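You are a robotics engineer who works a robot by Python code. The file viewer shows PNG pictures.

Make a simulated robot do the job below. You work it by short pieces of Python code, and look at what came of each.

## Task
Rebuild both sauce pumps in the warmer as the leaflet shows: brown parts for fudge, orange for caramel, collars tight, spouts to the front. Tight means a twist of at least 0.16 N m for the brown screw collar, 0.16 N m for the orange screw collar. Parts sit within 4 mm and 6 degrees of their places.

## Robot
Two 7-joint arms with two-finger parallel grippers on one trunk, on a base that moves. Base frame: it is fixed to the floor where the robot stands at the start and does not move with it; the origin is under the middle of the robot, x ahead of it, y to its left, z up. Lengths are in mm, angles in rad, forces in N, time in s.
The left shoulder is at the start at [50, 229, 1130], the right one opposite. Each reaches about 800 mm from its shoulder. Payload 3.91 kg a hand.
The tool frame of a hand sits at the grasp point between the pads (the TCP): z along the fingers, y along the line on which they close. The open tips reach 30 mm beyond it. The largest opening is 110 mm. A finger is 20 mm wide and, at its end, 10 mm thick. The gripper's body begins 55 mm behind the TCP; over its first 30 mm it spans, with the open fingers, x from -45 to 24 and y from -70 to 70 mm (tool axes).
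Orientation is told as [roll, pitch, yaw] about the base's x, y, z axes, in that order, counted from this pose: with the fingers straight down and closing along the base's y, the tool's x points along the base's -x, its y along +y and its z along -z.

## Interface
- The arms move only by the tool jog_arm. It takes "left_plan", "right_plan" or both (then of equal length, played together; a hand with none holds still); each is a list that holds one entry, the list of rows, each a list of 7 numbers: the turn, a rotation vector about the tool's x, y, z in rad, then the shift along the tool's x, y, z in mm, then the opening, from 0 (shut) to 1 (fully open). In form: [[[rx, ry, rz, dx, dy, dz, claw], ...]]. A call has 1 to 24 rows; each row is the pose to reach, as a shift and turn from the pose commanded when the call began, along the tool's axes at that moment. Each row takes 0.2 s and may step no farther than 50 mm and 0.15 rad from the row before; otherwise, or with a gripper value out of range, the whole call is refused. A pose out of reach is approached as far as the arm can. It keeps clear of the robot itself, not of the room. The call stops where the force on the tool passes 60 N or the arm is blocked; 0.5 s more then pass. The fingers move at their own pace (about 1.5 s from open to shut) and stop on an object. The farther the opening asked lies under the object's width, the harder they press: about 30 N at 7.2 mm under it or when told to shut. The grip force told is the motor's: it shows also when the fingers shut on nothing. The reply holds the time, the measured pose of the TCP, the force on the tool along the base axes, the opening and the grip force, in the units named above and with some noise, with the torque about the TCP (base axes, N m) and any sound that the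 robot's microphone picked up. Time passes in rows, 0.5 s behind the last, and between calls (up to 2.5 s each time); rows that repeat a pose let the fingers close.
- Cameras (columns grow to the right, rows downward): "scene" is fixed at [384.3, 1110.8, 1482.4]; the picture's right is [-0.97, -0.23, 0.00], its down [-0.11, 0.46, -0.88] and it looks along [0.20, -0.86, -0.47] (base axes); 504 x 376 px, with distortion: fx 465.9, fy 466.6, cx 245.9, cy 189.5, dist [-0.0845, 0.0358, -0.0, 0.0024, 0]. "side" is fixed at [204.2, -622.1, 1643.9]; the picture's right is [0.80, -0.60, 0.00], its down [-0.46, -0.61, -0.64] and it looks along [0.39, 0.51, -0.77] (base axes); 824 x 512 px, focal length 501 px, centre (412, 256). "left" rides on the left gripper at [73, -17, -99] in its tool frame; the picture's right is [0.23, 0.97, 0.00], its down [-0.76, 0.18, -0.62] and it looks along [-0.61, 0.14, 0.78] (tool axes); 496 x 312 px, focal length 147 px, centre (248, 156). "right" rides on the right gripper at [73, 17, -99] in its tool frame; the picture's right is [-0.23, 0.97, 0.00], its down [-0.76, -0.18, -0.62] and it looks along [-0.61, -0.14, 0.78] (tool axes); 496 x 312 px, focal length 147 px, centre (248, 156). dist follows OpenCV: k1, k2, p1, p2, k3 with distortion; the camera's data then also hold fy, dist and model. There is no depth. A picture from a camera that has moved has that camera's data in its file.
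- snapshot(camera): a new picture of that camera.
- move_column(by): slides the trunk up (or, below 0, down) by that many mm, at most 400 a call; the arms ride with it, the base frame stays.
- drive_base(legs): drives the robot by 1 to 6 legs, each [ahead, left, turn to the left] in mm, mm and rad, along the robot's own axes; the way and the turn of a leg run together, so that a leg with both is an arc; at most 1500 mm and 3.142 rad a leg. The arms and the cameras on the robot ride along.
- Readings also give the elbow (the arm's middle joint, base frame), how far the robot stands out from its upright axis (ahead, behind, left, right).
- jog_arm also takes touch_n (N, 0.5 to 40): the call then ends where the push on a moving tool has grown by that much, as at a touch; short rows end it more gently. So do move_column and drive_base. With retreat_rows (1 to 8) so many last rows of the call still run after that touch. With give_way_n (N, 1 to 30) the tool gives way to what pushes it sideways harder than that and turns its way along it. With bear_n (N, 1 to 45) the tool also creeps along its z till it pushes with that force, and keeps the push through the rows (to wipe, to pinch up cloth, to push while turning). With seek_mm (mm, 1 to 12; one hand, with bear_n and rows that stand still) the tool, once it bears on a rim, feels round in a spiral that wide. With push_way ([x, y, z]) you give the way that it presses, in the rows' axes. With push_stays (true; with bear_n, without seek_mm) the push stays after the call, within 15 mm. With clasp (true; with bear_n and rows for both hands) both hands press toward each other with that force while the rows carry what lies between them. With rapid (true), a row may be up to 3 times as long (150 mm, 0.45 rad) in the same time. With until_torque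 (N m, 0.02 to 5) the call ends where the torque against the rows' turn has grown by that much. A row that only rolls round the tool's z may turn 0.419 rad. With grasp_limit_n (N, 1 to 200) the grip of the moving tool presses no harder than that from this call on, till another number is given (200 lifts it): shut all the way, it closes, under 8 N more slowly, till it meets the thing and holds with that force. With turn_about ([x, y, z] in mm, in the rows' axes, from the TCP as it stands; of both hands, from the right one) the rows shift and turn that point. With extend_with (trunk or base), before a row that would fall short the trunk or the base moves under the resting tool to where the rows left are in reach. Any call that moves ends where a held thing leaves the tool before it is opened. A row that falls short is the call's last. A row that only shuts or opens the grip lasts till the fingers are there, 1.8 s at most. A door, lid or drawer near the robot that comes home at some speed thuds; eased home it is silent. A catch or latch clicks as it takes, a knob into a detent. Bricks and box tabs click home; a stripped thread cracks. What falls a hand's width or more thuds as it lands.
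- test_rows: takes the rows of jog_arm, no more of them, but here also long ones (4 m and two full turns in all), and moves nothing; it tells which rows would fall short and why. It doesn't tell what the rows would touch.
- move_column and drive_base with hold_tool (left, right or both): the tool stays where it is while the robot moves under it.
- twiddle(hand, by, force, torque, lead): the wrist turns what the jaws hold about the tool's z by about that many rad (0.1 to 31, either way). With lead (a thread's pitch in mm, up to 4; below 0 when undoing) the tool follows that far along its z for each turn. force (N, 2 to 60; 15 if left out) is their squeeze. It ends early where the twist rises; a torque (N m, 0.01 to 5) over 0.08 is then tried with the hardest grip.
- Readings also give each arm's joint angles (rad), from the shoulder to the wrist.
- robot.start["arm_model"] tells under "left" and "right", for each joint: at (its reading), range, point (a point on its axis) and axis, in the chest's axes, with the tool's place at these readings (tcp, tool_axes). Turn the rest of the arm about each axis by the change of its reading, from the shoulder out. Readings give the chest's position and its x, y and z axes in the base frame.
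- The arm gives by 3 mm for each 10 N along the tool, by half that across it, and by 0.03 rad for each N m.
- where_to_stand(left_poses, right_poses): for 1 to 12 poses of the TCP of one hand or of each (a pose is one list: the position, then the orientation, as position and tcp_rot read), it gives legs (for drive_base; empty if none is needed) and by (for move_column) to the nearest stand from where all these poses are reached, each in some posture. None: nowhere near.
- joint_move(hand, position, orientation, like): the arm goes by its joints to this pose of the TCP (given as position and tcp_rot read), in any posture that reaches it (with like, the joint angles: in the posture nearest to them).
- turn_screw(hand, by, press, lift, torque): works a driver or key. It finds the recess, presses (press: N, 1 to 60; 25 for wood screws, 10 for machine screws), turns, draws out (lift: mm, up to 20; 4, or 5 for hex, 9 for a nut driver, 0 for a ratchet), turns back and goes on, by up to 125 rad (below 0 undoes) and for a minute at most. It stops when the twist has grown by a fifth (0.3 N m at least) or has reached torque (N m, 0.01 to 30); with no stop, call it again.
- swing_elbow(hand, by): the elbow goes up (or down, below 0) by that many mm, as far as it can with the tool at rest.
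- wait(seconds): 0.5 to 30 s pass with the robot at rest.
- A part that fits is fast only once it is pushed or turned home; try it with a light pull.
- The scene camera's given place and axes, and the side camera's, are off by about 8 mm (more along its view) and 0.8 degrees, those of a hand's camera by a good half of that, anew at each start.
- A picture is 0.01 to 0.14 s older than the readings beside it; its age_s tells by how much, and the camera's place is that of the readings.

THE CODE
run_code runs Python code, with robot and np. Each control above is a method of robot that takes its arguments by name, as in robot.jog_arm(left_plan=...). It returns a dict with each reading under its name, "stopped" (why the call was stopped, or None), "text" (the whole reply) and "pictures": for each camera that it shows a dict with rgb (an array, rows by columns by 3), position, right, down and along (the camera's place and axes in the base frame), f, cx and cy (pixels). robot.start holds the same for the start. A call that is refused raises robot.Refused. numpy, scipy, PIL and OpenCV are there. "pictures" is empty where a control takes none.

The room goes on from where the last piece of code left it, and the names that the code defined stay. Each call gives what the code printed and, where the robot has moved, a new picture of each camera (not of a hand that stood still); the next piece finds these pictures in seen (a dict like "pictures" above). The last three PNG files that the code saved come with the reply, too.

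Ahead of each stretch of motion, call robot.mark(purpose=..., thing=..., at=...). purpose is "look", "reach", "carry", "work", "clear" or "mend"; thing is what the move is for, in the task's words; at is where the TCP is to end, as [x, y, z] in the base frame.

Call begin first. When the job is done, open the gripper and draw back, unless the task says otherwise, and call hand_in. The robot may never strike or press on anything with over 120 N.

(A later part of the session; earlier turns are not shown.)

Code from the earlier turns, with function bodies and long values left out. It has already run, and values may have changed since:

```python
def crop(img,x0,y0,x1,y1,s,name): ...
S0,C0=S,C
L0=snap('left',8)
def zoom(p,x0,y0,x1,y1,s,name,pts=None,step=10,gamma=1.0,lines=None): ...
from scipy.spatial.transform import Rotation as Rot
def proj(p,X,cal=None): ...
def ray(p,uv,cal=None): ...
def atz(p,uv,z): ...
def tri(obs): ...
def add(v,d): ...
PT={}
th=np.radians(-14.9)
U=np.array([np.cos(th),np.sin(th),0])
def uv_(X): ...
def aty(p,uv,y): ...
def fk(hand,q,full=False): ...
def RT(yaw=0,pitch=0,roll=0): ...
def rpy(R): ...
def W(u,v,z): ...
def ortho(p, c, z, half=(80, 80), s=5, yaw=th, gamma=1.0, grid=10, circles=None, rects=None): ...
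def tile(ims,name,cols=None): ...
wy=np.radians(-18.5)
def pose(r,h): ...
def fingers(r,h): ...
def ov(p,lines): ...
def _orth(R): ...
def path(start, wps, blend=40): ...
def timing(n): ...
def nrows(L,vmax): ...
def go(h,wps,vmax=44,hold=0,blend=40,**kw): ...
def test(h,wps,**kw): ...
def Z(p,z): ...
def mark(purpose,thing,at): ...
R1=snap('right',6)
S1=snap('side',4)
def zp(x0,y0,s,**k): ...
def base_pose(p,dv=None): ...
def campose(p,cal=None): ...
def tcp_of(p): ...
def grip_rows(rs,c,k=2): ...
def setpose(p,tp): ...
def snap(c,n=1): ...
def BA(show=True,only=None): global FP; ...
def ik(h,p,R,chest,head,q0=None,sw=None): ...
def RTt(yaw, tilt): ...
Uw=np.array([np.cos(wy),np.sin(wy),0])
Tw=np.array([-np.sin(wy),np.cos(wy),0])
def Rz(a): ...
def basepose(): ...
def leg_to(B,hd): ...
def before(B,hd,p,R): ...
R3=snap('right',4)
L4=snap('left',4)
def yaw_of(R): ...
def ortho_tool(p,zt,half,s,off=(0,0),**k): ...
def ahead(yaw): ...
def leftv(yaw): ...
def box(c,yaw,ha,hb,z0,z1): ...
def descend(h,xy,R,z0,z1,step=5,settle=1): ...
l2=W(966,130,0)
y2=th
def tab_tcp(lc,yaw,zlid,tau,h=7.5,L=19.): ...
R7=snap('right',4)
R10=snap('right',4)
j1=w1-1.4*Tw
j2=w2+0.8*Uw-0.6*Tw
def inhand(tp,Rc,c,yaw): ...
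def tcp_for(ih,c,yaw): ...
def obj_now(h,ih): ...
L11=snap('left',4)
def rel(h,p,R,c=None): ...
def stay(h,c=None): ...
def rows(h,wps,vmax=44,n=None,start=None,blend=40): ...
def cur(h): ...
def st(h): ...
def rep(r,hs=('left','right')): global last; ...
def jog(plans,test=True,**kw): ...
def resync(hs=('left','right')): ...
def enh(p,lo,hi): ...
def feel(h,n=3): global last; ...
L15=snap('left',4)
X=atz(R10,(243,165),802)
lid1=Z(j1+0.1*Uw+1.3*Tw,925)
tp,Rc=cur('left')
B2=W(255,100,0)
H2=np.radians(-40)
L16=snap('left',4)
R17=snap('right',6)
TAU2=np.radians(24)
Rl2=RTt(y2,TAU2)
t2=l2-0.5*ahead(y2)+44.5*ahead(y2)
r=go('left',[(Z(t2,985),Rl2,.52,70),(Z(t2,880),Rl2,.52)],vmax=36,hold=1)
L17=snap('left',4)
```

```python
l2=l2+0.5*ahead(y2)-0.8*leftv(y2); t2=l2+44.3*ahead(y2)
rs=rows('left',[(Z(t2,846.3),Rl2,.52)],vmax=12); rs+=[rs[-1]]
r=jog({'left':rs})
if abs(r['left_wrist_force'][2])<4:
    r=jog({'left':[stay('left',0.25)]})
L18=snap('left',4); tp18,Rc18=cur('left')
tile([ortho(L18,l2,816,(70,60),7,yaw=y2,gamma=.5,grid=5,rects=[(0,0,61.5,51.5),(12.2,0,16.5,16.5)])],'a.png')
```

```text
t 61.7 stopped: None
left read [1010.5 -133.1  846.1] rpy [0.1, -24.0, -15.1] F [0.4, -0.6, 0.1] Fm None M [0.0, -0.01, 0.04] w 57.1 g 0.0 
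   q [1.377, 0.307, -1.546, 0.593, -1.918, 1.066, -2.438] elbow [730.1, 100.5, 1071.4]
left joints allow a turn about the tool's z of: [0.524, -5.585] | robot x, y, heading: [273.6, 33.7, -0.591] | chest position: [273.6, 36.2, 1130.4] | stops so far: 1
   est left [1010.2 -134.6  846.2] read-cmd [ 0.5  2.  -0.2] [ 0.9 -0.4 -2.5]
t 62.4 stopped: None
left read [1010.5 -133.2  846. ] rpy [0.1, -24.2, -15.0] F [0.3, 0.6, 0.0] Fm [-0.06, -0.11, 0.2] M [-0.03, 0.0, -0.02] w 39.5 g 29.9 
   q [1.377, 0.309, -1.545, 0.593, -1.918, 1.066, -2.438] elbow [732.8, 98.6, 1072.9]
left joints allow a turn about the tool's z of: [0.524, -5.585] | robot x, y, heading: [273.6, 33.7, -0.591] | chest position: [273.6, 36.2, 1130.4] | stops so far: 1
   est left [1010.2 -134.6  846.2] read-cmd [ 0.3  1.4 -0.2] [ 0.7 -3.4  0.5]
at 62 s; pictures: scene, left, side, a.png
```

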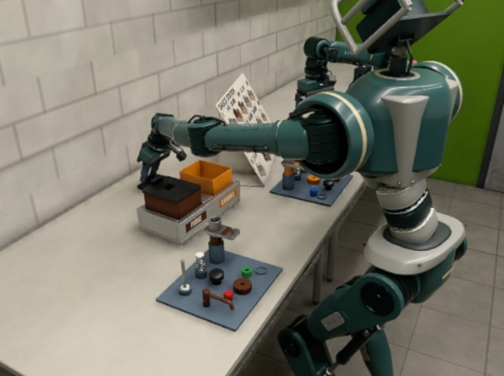

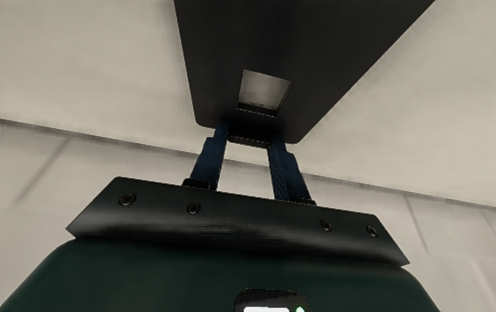

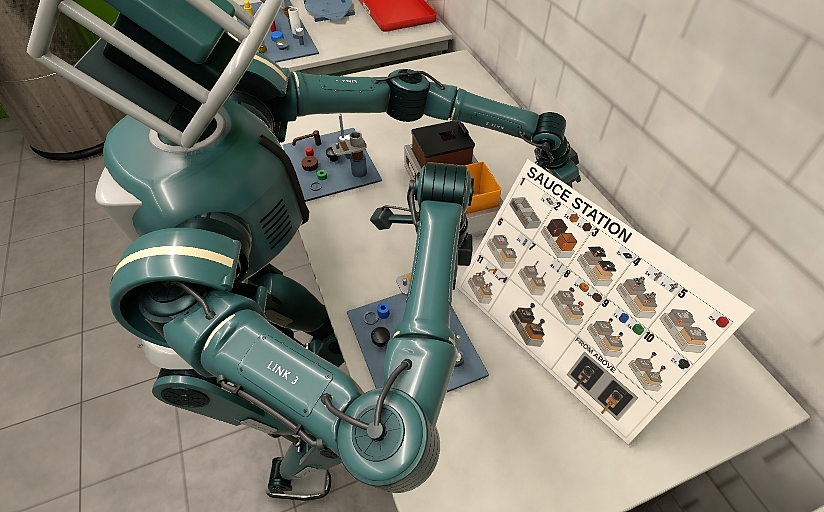

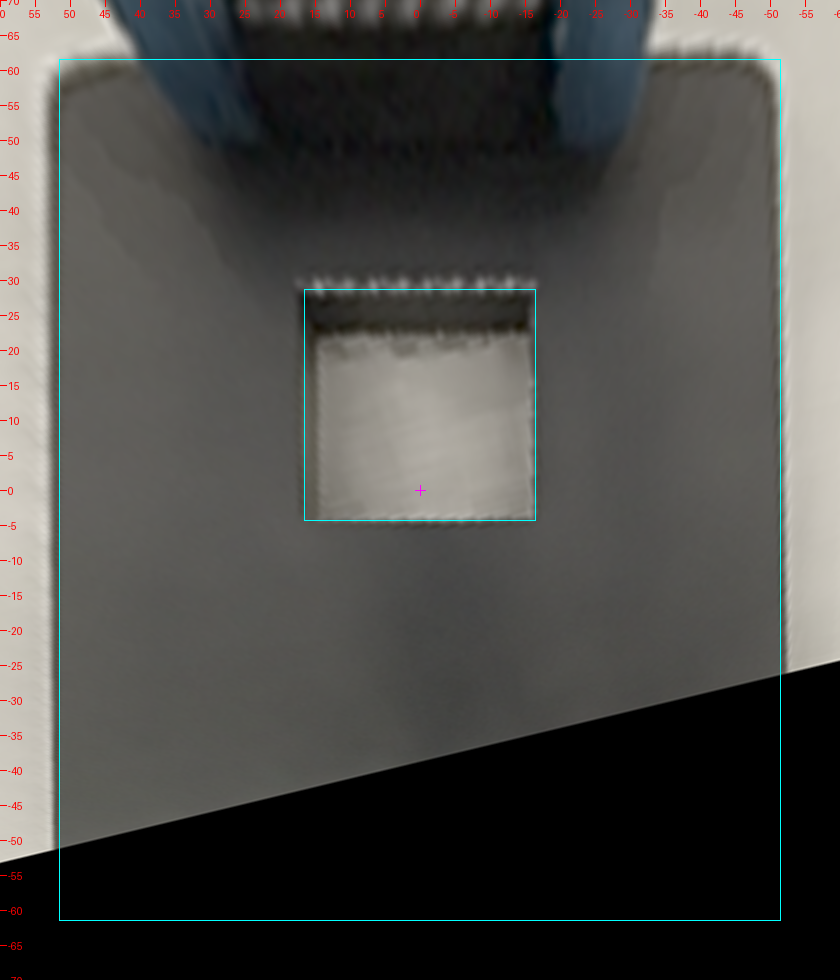

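```python
ih2=inhand(tp18,Rc18,Z(l2+0.2*ahead(y2)+0.4*leftv(y2),816),y2+np.radians(0.4))
j2e=j2-0.2*Uw+0.1*Tw; yj2=np.radians(-18.6)
def lid_pose(ih,jc,yaw,du,zb,pitch):
    # back bottom edge of the plug at du from its nominal place and at height zb; pitch>0: back low
    Ro=Rz(yaw)@Rot.from_euler('y',pitch).as_matrix(); e=np.array([56.,0,-15.3])
    c=Z(jc+(56+du)*ahead(yaw),zb)-Ro@e; R=Ro@ih[1].T; return c-R@ih[0],R
PIT=np.radians(2.5)
pt,Rt=lid_pose(ih2,j2e,yj2,-1.6,924,PIT); print(pt)
mark('carry','lid for caramel',lid_pose(ih2,j2e,yj2,0,909.7,0)[0])
r=go('left',[(Z(tp18,1000),Rc18,.25,50),(Z(pt,1000),Rt,.25,25),(pt,Rt,.25)],vmax=36,hold=1)
L19=snap('left',4); R19=snap('right',6); S19=snap('side',6); C19=snap('scene',6)
c,Ro=obj_now('left',ih2); print('lid',c,(c-j2e)@Uw,(c-j2e)@Tw)
def obox(c,Ro,ha,hb,z0,z1): return [[c+Ro@q for q in l] for l in box(np.zeros(3),0,ha,hb,z0,z1)]
ln=obox(c,Ro,62,52,-8,0)+box(j2e,yj2,60,50,871,917)
a=zoom(R19,420,20,496,150,7,'b.png',gamma=.6,lines=ov(R19,ln)); b=zoom(S19,440,135,520,215,11,'b.png',gamma=.6,lines=ov(S19,ln)); tile([a,b],'b.png')
tile([ortho(L19,j2e,c[2],(70,60),6,yaw=yj2,gamma=.5,grid=5),zoom(C19,165,140,245,205,11,'a.png',gamma=.6,lines=ov(C19,ln))],'a.png')
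```

```text
[829.2 -58.8 970. ]
t 65.5 stopped: None
left read [828.3 -58.7 970.2] rpy [0.2, -21.4, -18.9] F [0.3, -0.2, -0.9] Fm None M [-0.03, -0.01, 0.0] w 39.4 g 29.7 
   q [1.581, 0.85, -1.531, 1.848, -1.908, 1.501, -1.885] elbow [745.3, 262.3, 1133.7]
left joints allow a turn about the tool's z of: [1.047, -5.236] | robot x, y, heading: [273.6, 33.7, -0.591] | chest position: [273.7, 36.1, 1130.4] | stops so far: 1
   est left [829.  -58.8 970.1] read-cmd [-0.9  0.1  0.2] [4.4 0.9 4.7]
lid [786.  -44.1 941.8] -1.1203998067544914 -0.06911006983354834
at 66 s; pictures: scene, left, side, b.png, a.png
```

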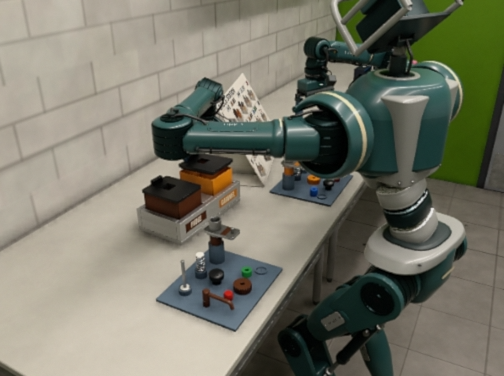

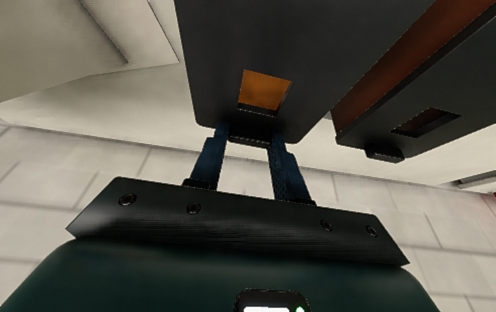

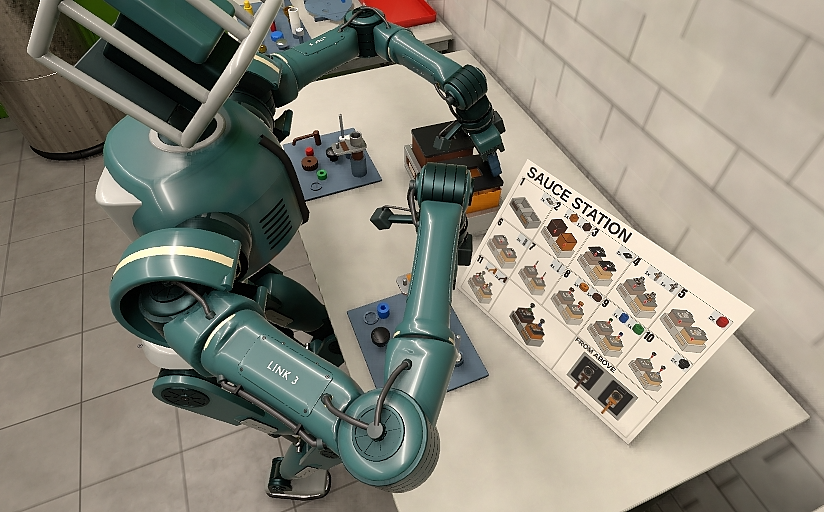

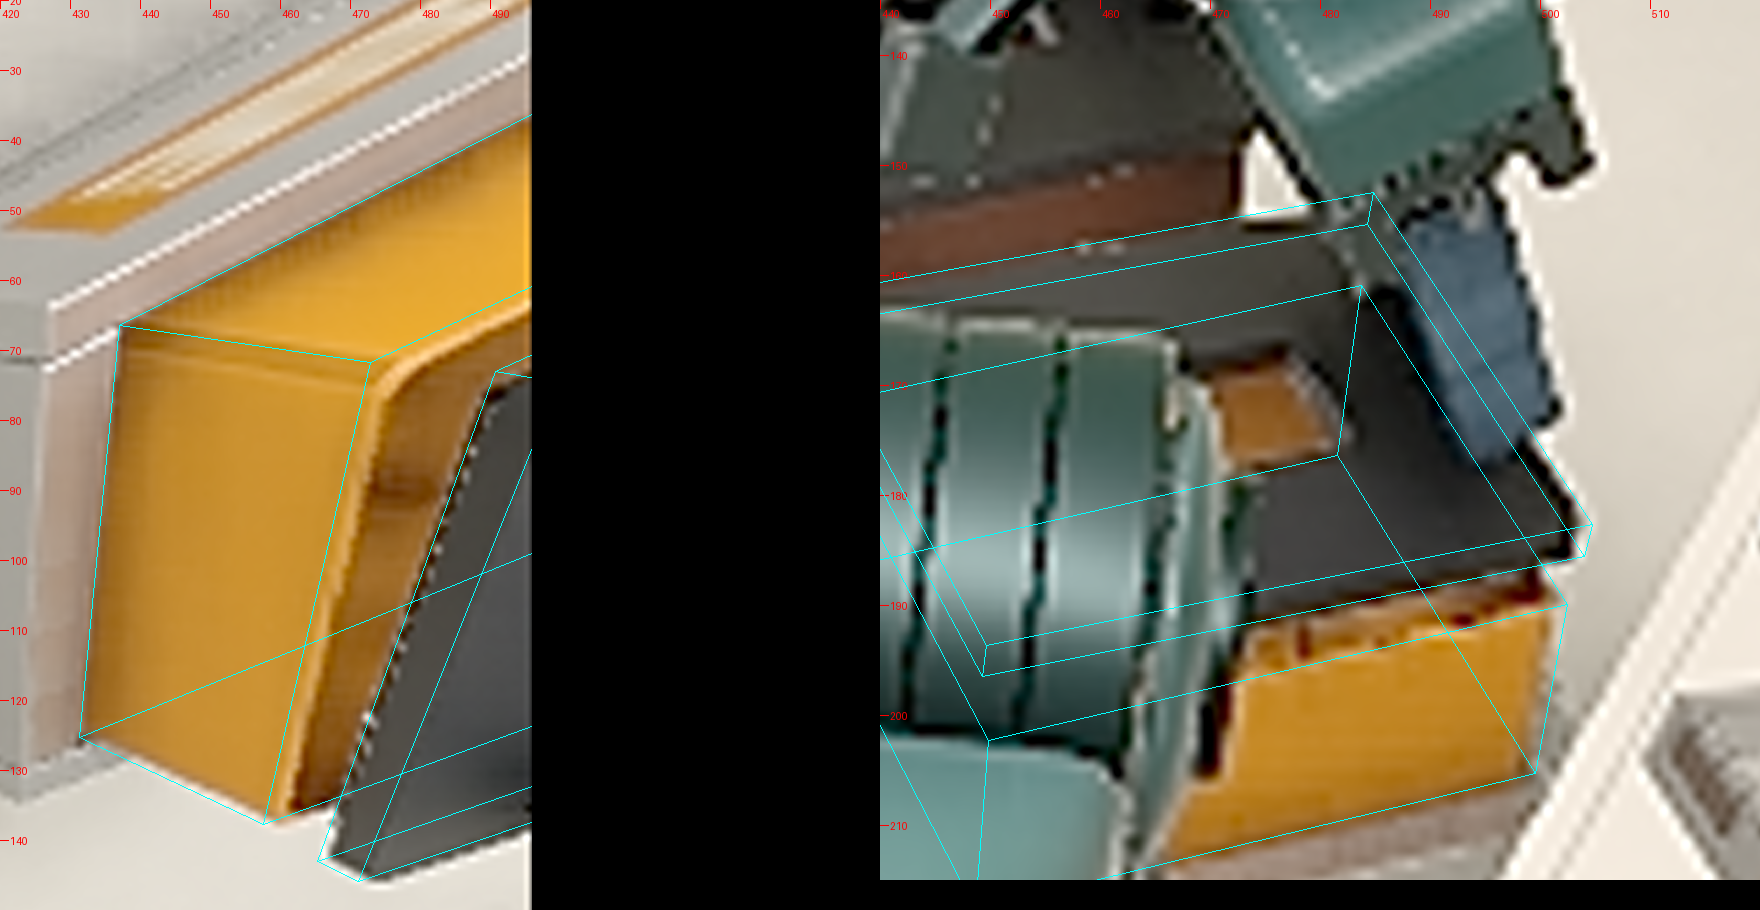

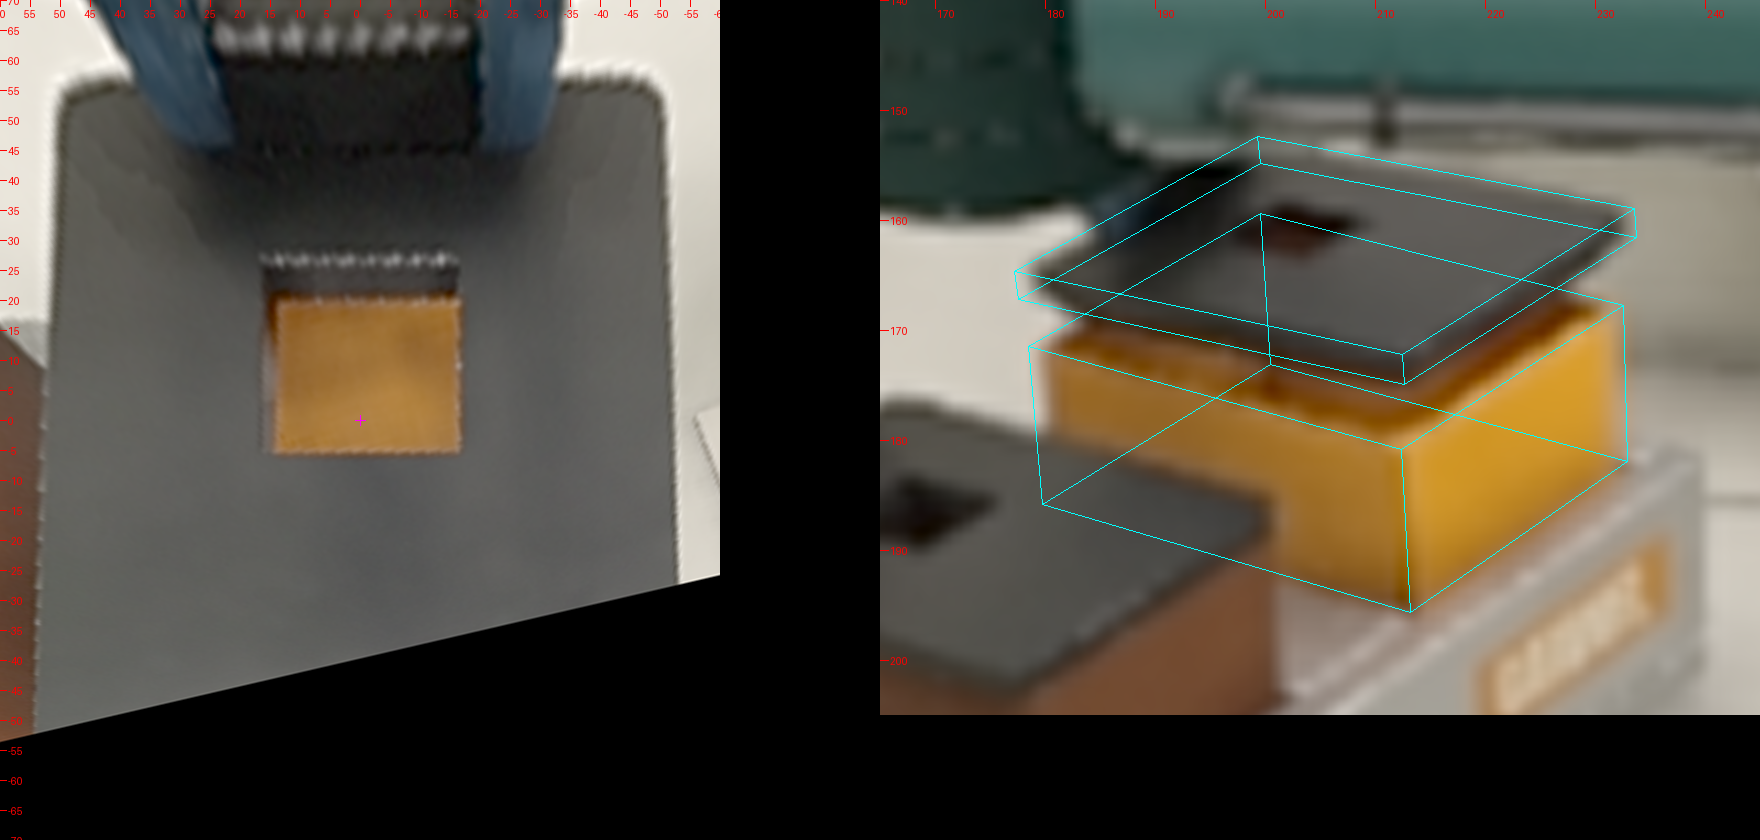

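```python
seq=[(-1.6,921,PIT),(-1.6,918.5,PIT),(-1.6,916,PIT),(-1.6,914,PIT),(-0.6,913.3,PIT),(0.3,913,PIT),(0.3,912.5,PIT*.66),(0.3,912,PIT*.33),(0.2,911.3,0),(0.2,910,0),(0.2,908.5,0),(0.2,907,0),(0.2,905.5,0),(0.2,904,0)]
r=jog({'left':[rel('left',*lid_pose(ih2,j2e,yj2,*s)) for s in seq]},touch_n=4)
print(r['stopped'])
import re
k=int(re.search(r'row (\d+)',r['stopped']).group(1)) if r['stopped'] else len(seq)
if k<9: resync(['left'])
L20=snap('left',4); R20=snap('right',6); S20=snap('side',6); C20=snap('scene',6)
c,Ro=obj_now('left',ih2); print('lid',c,(c-j2e)@Uw,(c-j2e)@Tw)
a=zoom(R20,420,20,496,150,7,'b.png',gamma=.6); b=zoom(C20,165,140,245,205,11,'a.png',gamma=.6); tile([a,b],'b.png')
```

```text
t 68.7 stopped: stopped in row 13 (left hand): the force on the tool changed by as much as was asked; the commanded pose now lies on the row's line, as far along as the tool got
left read [828.7 -60.1 955.9] rpy [0.1, -23.9, -19.1] F [-0.4, -0.3, -0.6] Fm None M [-0.03, -0.03, -0.04] w 39.4 g 30.1 
   q [1.552, 0.86, -1.548, 1.881, -1.981, 1.463, -1.852] elbow [744.1, 263.1, 1123.7]
left joints allow a turn about the tool's z of: [1.222, -5.236] | robot x, y, heading: [273.6, 33.7, -0.591] | chest position: [273.6, 36.2, 1130.4] | stops so far: 1
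   est left [829.  -58.9 955.9] read-cmd [-0.3 -1.3  0. ] [1.8 0.3 0.1]
stopped in row 13 (left hand): the force on the tool changed by as much as was asked; the commanded pose now lies on the row's line, as far along as the tool got
lid [787.3 -44.6 925.7] 0.20952565839475332 -0.13361344158669008
at 69 s; pictures: scene, left, side, a.png, b.png
```

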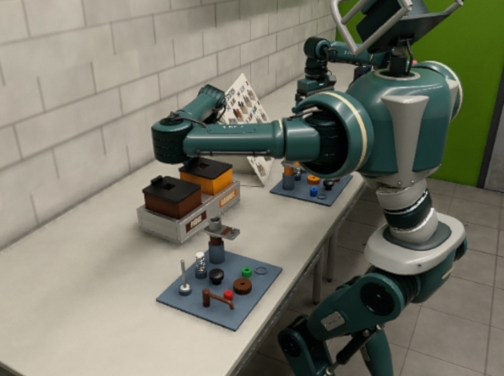

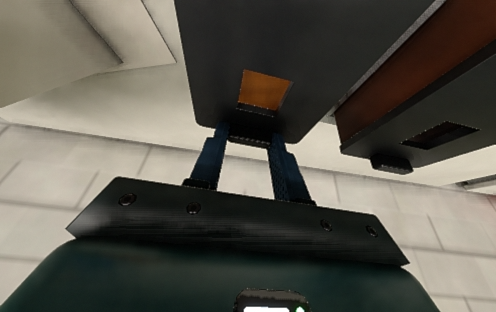

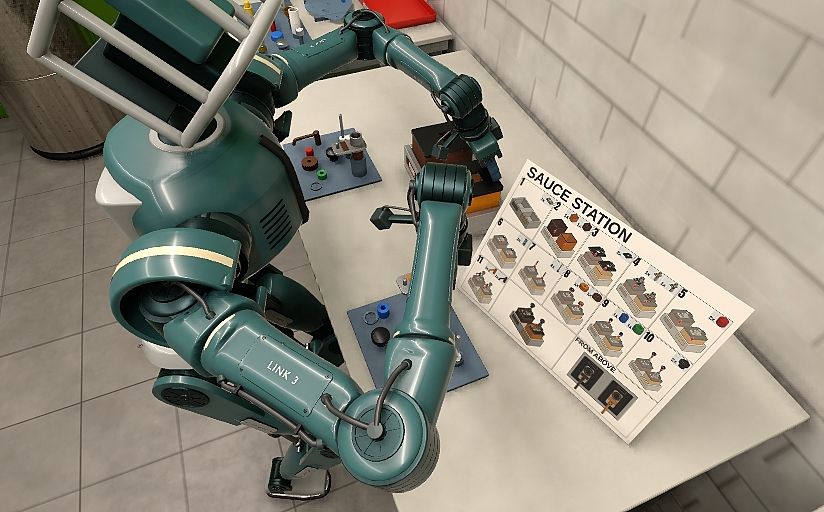

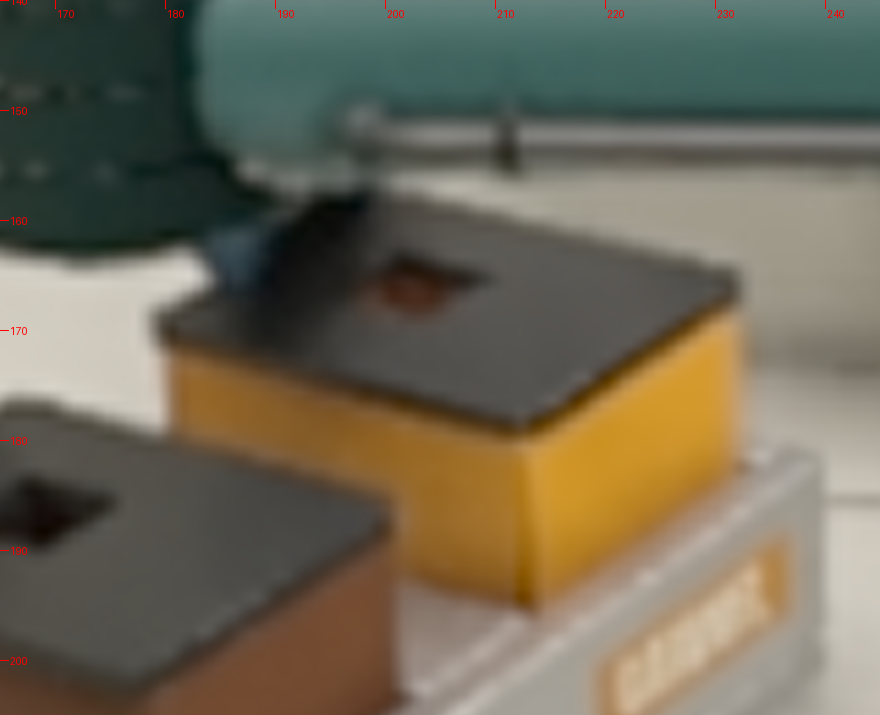

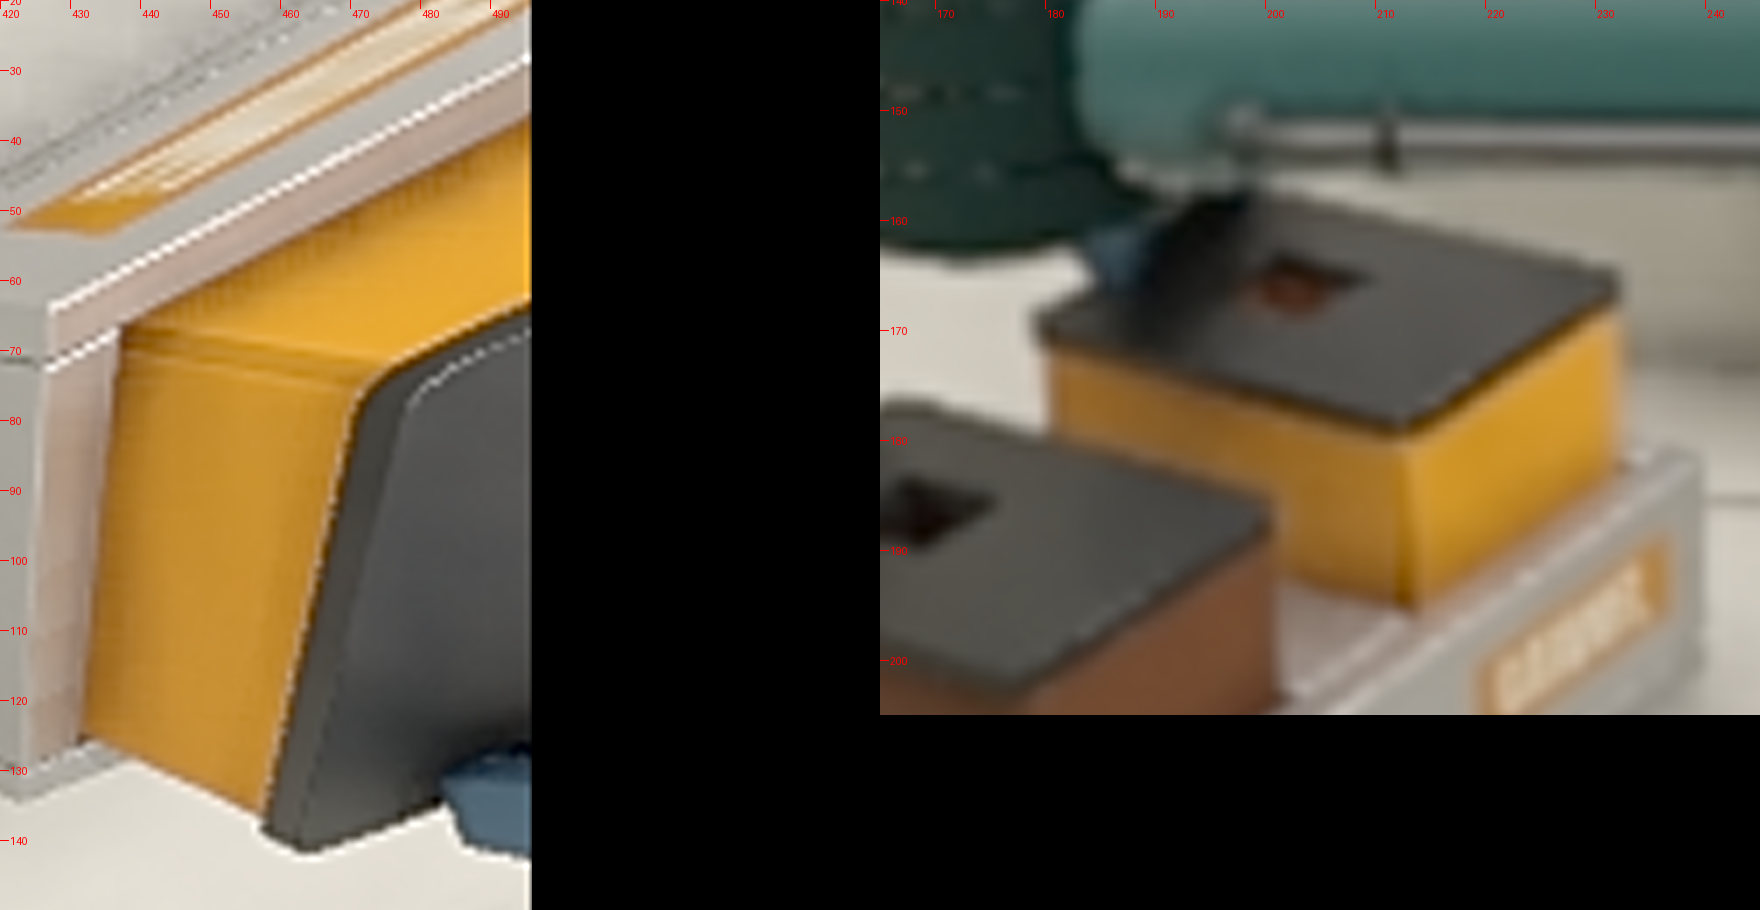

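```python
lid2=Z(c,925.5)
P1=Z(lid1+12.2*Uw,925); P2=Z(lid2+12.2*Uw,925); print(uv_(P1),uv_(P2))
PT['knob2']=atz(R1,(5+790/8,512/8),836); PT['knob1']=atz(L0,(220+570/9,55+705/9),834)
for k in ('body1','red1','spr1','pl1','col1','green','knob1','sp1','body2','red2','spr2','pl2','col2','blue','knob2','sp2'): print(k,uv_(PT[k]))
for (u0,v0,hd,cz) in [(205,200,-15,1130),(205,200,-15,1180),(215,205,-15,1180)]:
    ch=W(u0,v0,cz); print('stand',u0,v0,hd,cz)
    for h,items in (('left',[('P1',Z(P1,945)),('P1hi',Z(P1,1090))]+[(k,Z(PT[k],z)) for k in('red1','col1','green','sp1','pl1') for z in (838,1000)]),('right',[('P2',Z(P2,945)),('P2hi',Z(P2,1090))]+[(k,Z(PT[k],z)) for k in('red2','knob2','blue','sp2','pl2') for z in (838,1000)])):
        out=[]
        for n,X in items:
            e,q,el=ik(h,X,RT(th),ch,np.radians(hd)); out.append(f'{n}:{e:.0f}{np.round(q[[1,3,5,6]],1).tolist()}')
        print(h,*out)
```

```text
[793.2 308.9 925. ] [784.4 158.5 925. ]
body1 [593.7 394.2 924.4]
red1 [495.8 507.2 828.1]
spr1 [593.7 464.4 869. ]
pl1 [593.6 530.2 893.3]
col1 [485.1 464.1 825.8]
green [502.6 412.1 822.7]
knob1 [547.5 468.5 834. ]
sp1 [527.4 544.6 848. ]
body2 [594.9 -35.8 924. ]
red2 [ 475.4 -150.8  828.5]
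spr2 [ 595.6 -106.6  869.3]
pl2 [ 595.3 -171.4  893.4]
col2 [ 539.3 -109.6  826.2]
blue [507.1 -26.3 830.7]
knob2 [480.2 -83.5 836. ]
sp2 [ 530.1 -186.7  848.1]
stand 205 200 -15 1130
left P1:0[0.3, 1.0, 1.6, -2.4] P1hi:0[0.2, 0.9, 1.8, -2.5] red1:0[1.4, 2.3, 1.3, -2.2] red1:0[1.5, 2.4, 1.7, -2.2] col1:0[1.3, 2.4, 1.3, -2.0] col1:1[1.3, 2.5, 1.7, -2.0] green:0[1.1, 2.4, 1.4, -1.8] green:0[1.1, 2.4, 1.7, -1.8] sp1:0[1.4, 2.2, 1.3, -2.4] sp1:0[1.5, 2.2, 1.7, -2.4] pl1:0[1.2, 2.0, 1.3, -2.4] pl1:0[1.3, 2.0, 1.7, -2.4]
right P2:0[0.1, 0.9, 1.6, -2.3] P2hi:0[0.0, 0.8, 1.8, -2.4] red2:0[1.6, 2.4, 1.3, -2.3] red2:0[1.7, 2.4, 1.7, -2.4] knob2:0[1.4, 2.4, 1.4, -2.1] knob2:1[1.4, 2.5, 1.8, -2.1] blue:0[1.1, 2.3, 1.5, -1.9] blue:0[1.1, 2.4, 1.8, -1.9] sp2:0[1.5, 2.1, 1.3, -2.5] sp2:0[1.6, 2.2, 1.8, -2.5] pl2:0[1.3, 1.9, 1.4, -2.5] pl2:0[1.3, 2.0, 1.8, -2.5]
stand 205 200 -15 1180
left P1:0[0.3, 1.0, 1.5, -2.4] P1hi:0[0.3, 1.0, 1.7, -2.4] red1:0[1.4, 2.3, 1.2, -2.1] red1:0[1.5, 2.4, 1.6, -2.2] col1:0[1.2, 2.3, 1.2, -2.0] col1:6[1.3, 2.5, 1.6, -2.0] green:0[1.0, 2.3, 1.3, -1.8] green:0[1.1, 2.4, 1.6, -1.8] sp1:0[1.4, 2.1, 1.2, -2.3] sp1:0[1.5, 2.3, 1.6, -2.4] pl1:0[1.2, 1.9, 1.2, -2.4] pl1:0[1.3, 2.0, 1.6, -2.4]
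right P2:0[0.1, 0.9, 1.5, -2.3] P2hi:0[0.1, 0.9, 1.8, -2.4] red2:0[1.5, 2.3, 1.1, -2.3] red2:0[1.7, 2.4, 1.6, -2.4] knob2:0[1.3, 2.3, 1.3, -2.1] knob2:6[1.4, 2.5, 1.8, -2.1] blue:0[1.1, 2.3, 1.4, -1.9] blue:0[1.1, 2.4, 1.7, -1.9] sp2:0[1.5, 2.0, 1.2, -2.5] sp2:0[1.6, 2.2, 1.6, -2.5] pl2:0[1.3, 1.8, 1.2, -2.5] pl2:0[1.4, 2.0, 1.6, -2.5]
stand 215 205 -15 1180
left P1:0[0.3, 1.1, 1.5, -2.4] P1hi:0[0.3, 1.0, 1.7, -2.4] red1:0[1.4, 2.3, 1.2, -2.1] red1:0[1.5, 2.5, 1.6, -2.2] col1:0[1.2, 2.4, 1.2, -1.9] col1:14[1.2, 2.5, 1.3, -2.0] green:0[1.0, 2.3, 1.3, -1.8] green:2[1.1, 2.5, 1.6, -1.8] sp1:0[1.4, 2.2, 1.2, -2.3] sp1:0[1.5, 2.3, 1.6, -2.4] pl1:0[1.2, 2.0, 1.2, -2.3] pl1:0[1.3, 2.1, 1.6, -2.4]
right P2:0[0.2, 1.0, 1.5, -2.3] P2hi:0[0.1, 1.0, 1.8, -2.3] red2:0[1.6, 2.3, 1.1, -2.3] red2:0[1.7, 2.4, 1.6, -2.4] knob2:0[1.4, 2.4, 1.2, -2.1] knob2:12[1.2, 2.5, 2.0, -2.1] blue:0[1.1, 2.3, 1.4, -1.9] blue:0[1.2, 2.5, 1.7, -1.9] sp2:0[1.5, 2.1, 1.1, -2.5] sp2:0[1.6, 2.2, 1.6, -2.6] pl2:0[1.3, 1.9, 1.2, -2.5] pl2:0[1.4, 2.0, 1.6, -2.5]
at 69 s; pictures: none, as the robot has not moved
```

```python
a=zoom(R7,390,50,496,150,8,'a.png',gamma=.7); b=zoom(R17,285,10,360,105,8,'a.png',gamma=.7); tile([a,b],'a.png')
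a=zoom(R3,400,50,496,130,9,'b.png',gamma=.7); b=zoom(R10,70,15,200,105,8,'b.png',gamma=.7); tile([a,b],'b.png')
b2=PT['body2']
tile([ortho(p,b2-20*U,z,(50,30),6,yaw=th,grid=5,circles=[(20,0,15),(20,0,11),(-24,0,3.5)],rects=[(0,0,38,20)]) for z in (902,924) for p in (R10,R17,R1,S0,S1)][:9],'c.png',5)
```

```text
at 69 s; pictures: a.png, c.png
```

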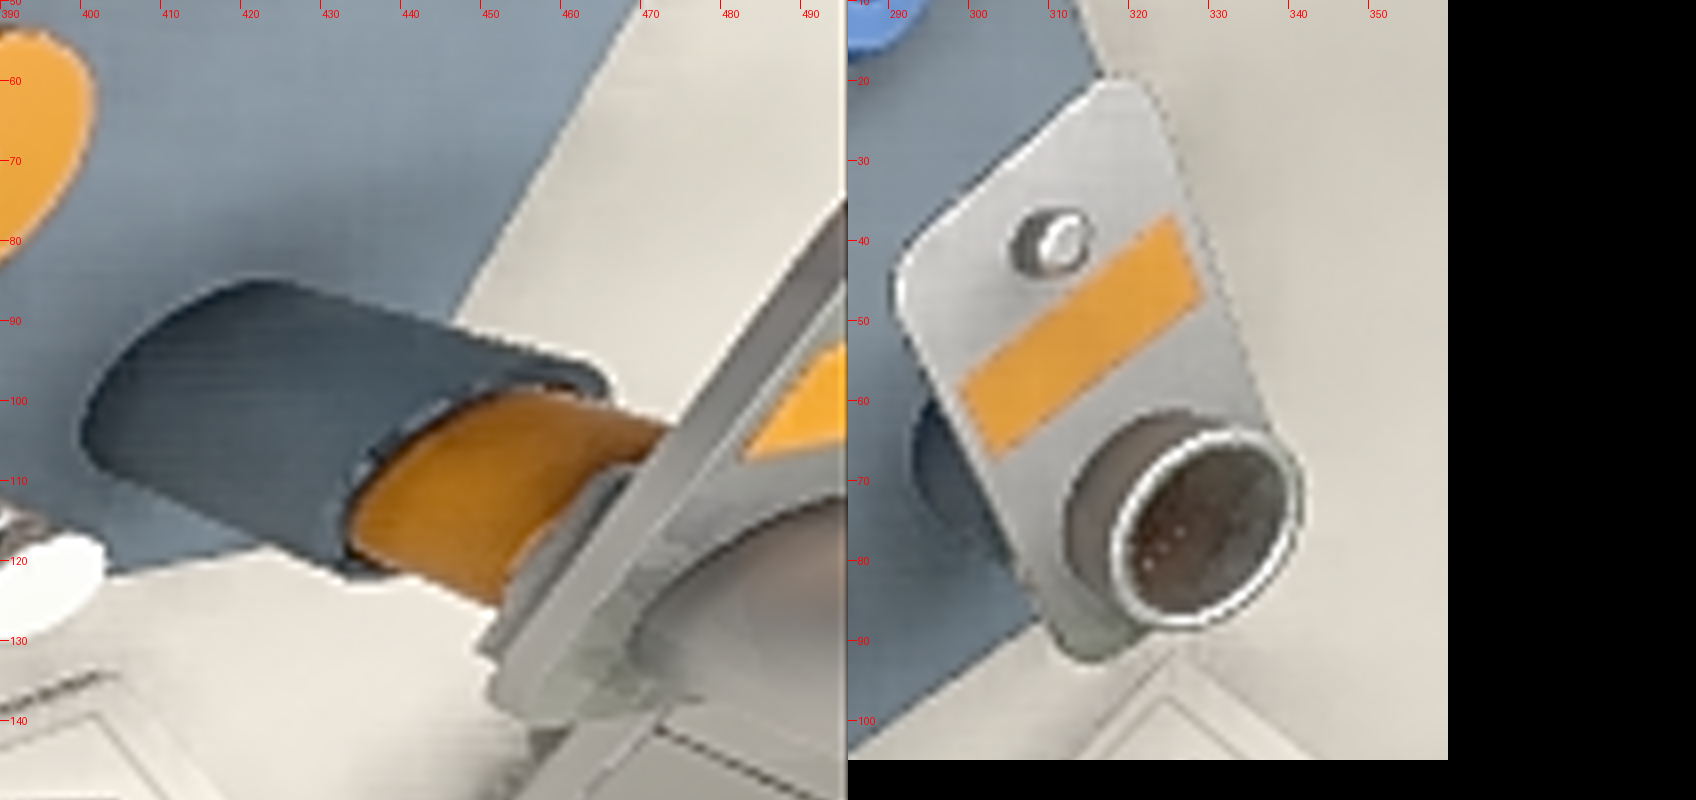

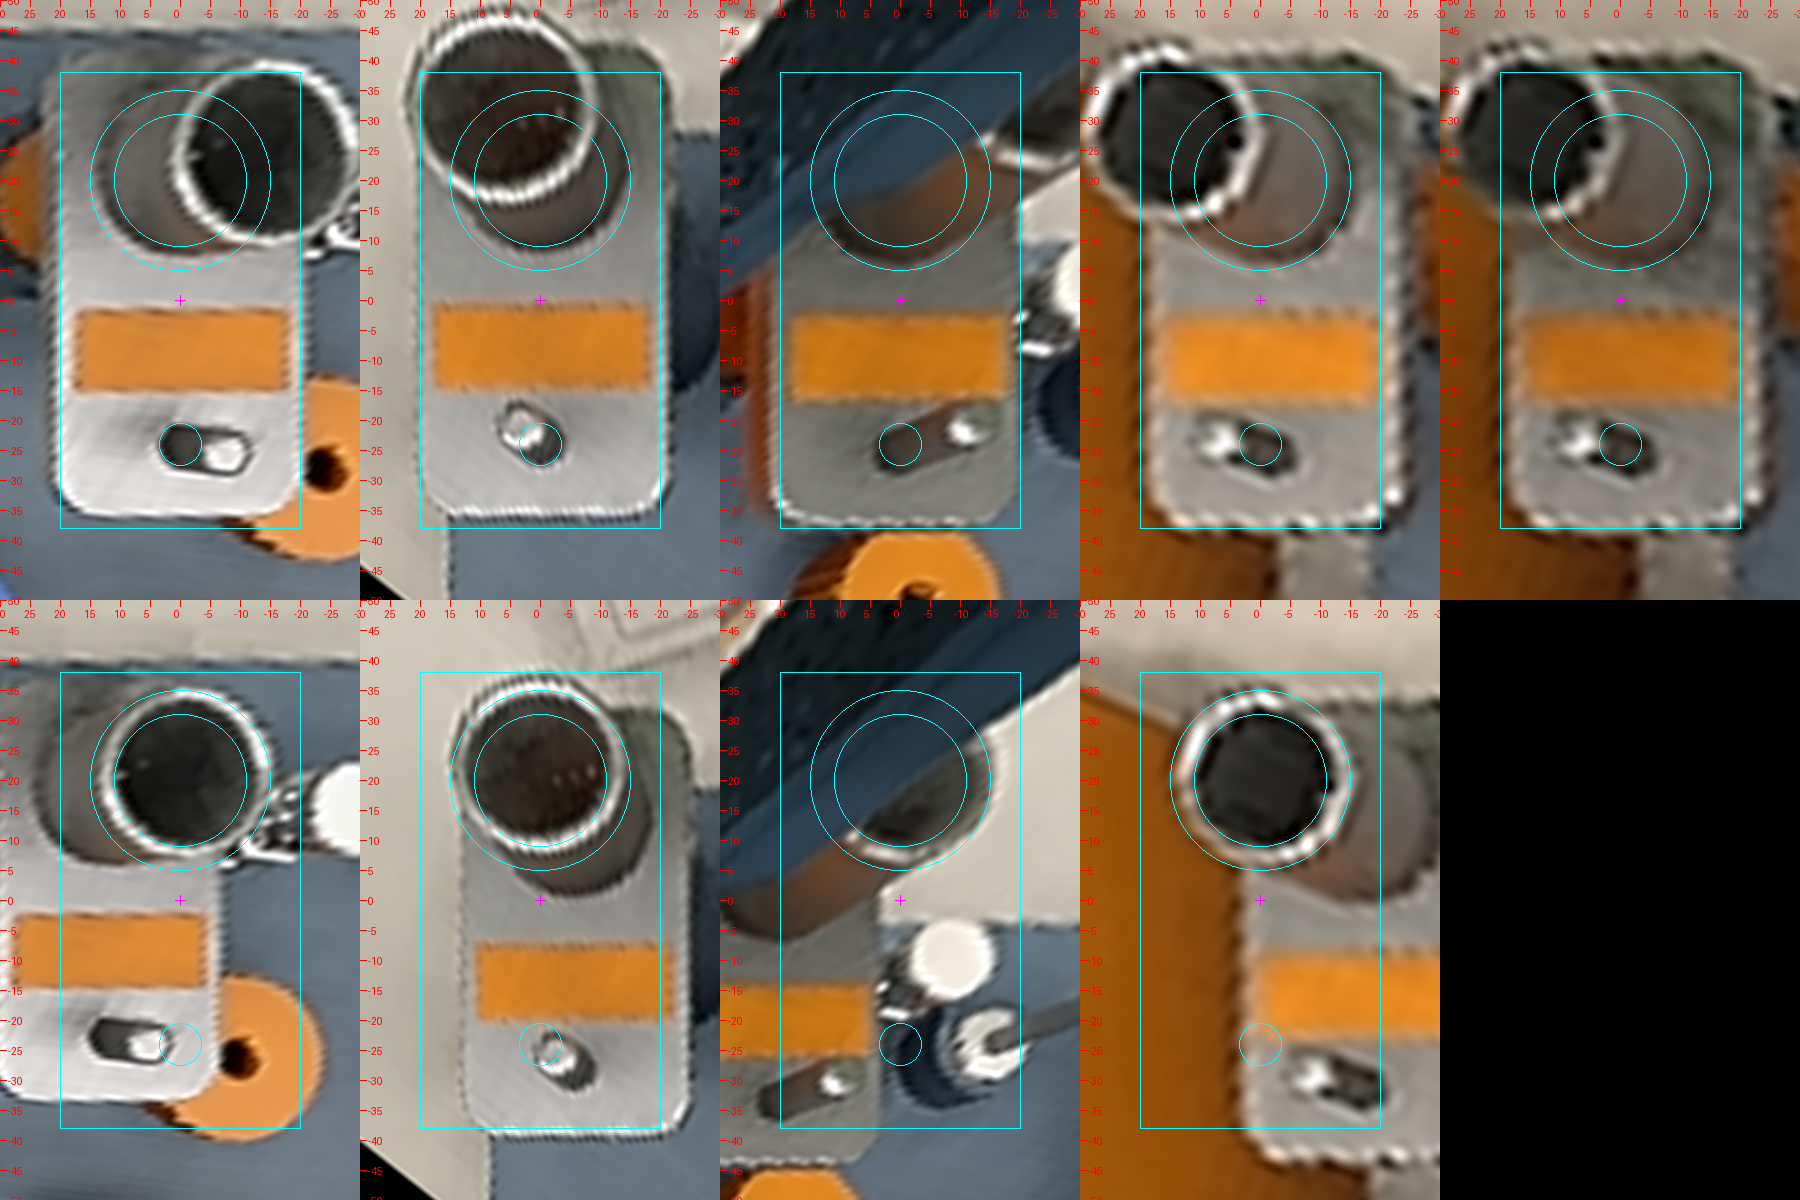

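```python
B3=W(193,205,0); H3=th
b1=PT['body1']; b2=PT['body2']
pl,Rl_=before(B3,H3,Z(b1,1005),RT(th)); pr,Rr_=before(B3,H3,Z(b2,1005),RT(th))
mark('clear','lid for caramel',pl)
r=jog({'left':[stay('left',0.52)]})
tp,Rc=cur('left')
ll=rows('left',[(Z(tp,1003),Rc,.52,25),(pl,Rl_,.5)],vmax=34)
rr=rows('right',[(pr,Rr_,.5)],n=len(ll))
r=jog({'left':ll,'right':rr})
L21=snap('left',4); R21=snap('right',4)
mark('reach','pump bodies',Z(b1,1005))
r=robot.drive_base(legs=[leg_to(B3,H3)]); rep(r); resync(); print(uv_(basepose()[0]))
```

```text
t 69.6 stopped: None
left read [828.1 -58.8 955.7] rpy [0.1, -23.9, -19.1] F [-0.3, 0.3, 0.7] Fm [0.04, 0.16, 0.06] M [0.0, 0.0, -0.02] w 57.4 g 0.1 
   q [1.55, 0.864, -1.548, 1.883, -1.981, 1.463, -1.852] elbow [749.0, 267.0, 1128.3]
left joints allow a turn about the tool's z of: [1.222, -5.236] | robot x, y, heading: [273.6, 33.6, -0.591] | chest position: [273.6, 36.2, 1130.4] | stops so far: 1
   est left [829.  -58.9 955.9] read-cmd [-0.9  0.1 -0.2] [1.6 0.3 0.1]
t 72.1 stopped: None
left read [ 711.7  -31.7 1005. ] rpy [-0.1, 0.0, -33.6] F [0.0, 0.2, -0.8] Fm None M [0.02, -0.01, -0.02] w 55.6 g 0.1 
   q [1.625, 0.85, -1.419, 2.009, -1.457, 1.73, -1.977] elbow [744.9, 261.4, 1147.0]
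right read [ 471.4 -389.4 1004.6] rpy [0.1, -0.3, -33.8] F [0.5, 0.1, 0.8] Fm None M [0.0, -0.02, 0.02] w 54.9 g 0.1 
   q [1.585, 1.038, -1.372, 2.035, -1.471, 1.752, -2.128] elbow [195.0, -493.1, 1137.7]
left joints allow a turn about the tool's z of: [0.873, -5.061] | right joints allow a turn about the tool's z of: [5.061, -0.873] | robot x, y, heading: [273.6, 33.6, -0.591] | chest position: [273.6, 36.1, 1130.4] | stops so far: 1
   est left [ 711.8  -32.3 1005. ] read-cmd [-0.1  0.8  0. ] [-0.8  0.6  4. ]
   est right [ 472.7 -390.  1004.9] read-cmd [-1.7  0.8 -0.4] [-2.5 -5.5  1. ]
t 73.9 stopped: None
left read [ 676.7  226.3 1004.6] rpy [0.1, -0.2, -14.8] F [0.2, 0.7, 0.0] Fm None M [0.0, 0.03, 0.03] w 55.6 g 0.0 
   q [1.623, 0.85, -1.419, 2.007, -1.457, 1.73, -1.977] elbow [615.9, 514.6, 1145.2]
right read [ 565.3 -190.6 1003.4] rpy [0.1, -0.4, -15.0] F [-0.2, -0.3, 0.8] Fm None M [-0.02, -0.01, -0.02] w 54.9 g 0.0 
   q [1.585, 1.037, -1.372, 2.035, -1.471, 1.752, -2.128] elbow [337.4, -378.1, 1138.0]
robot x, y, heading: [241.8, 145.6, -0.253] | chest position: [240.2, 150.1, 1129.0] | stops so far: 1
[196.2 202.9   0. ]
at 74 s; pictures: scene, right, left, side
```

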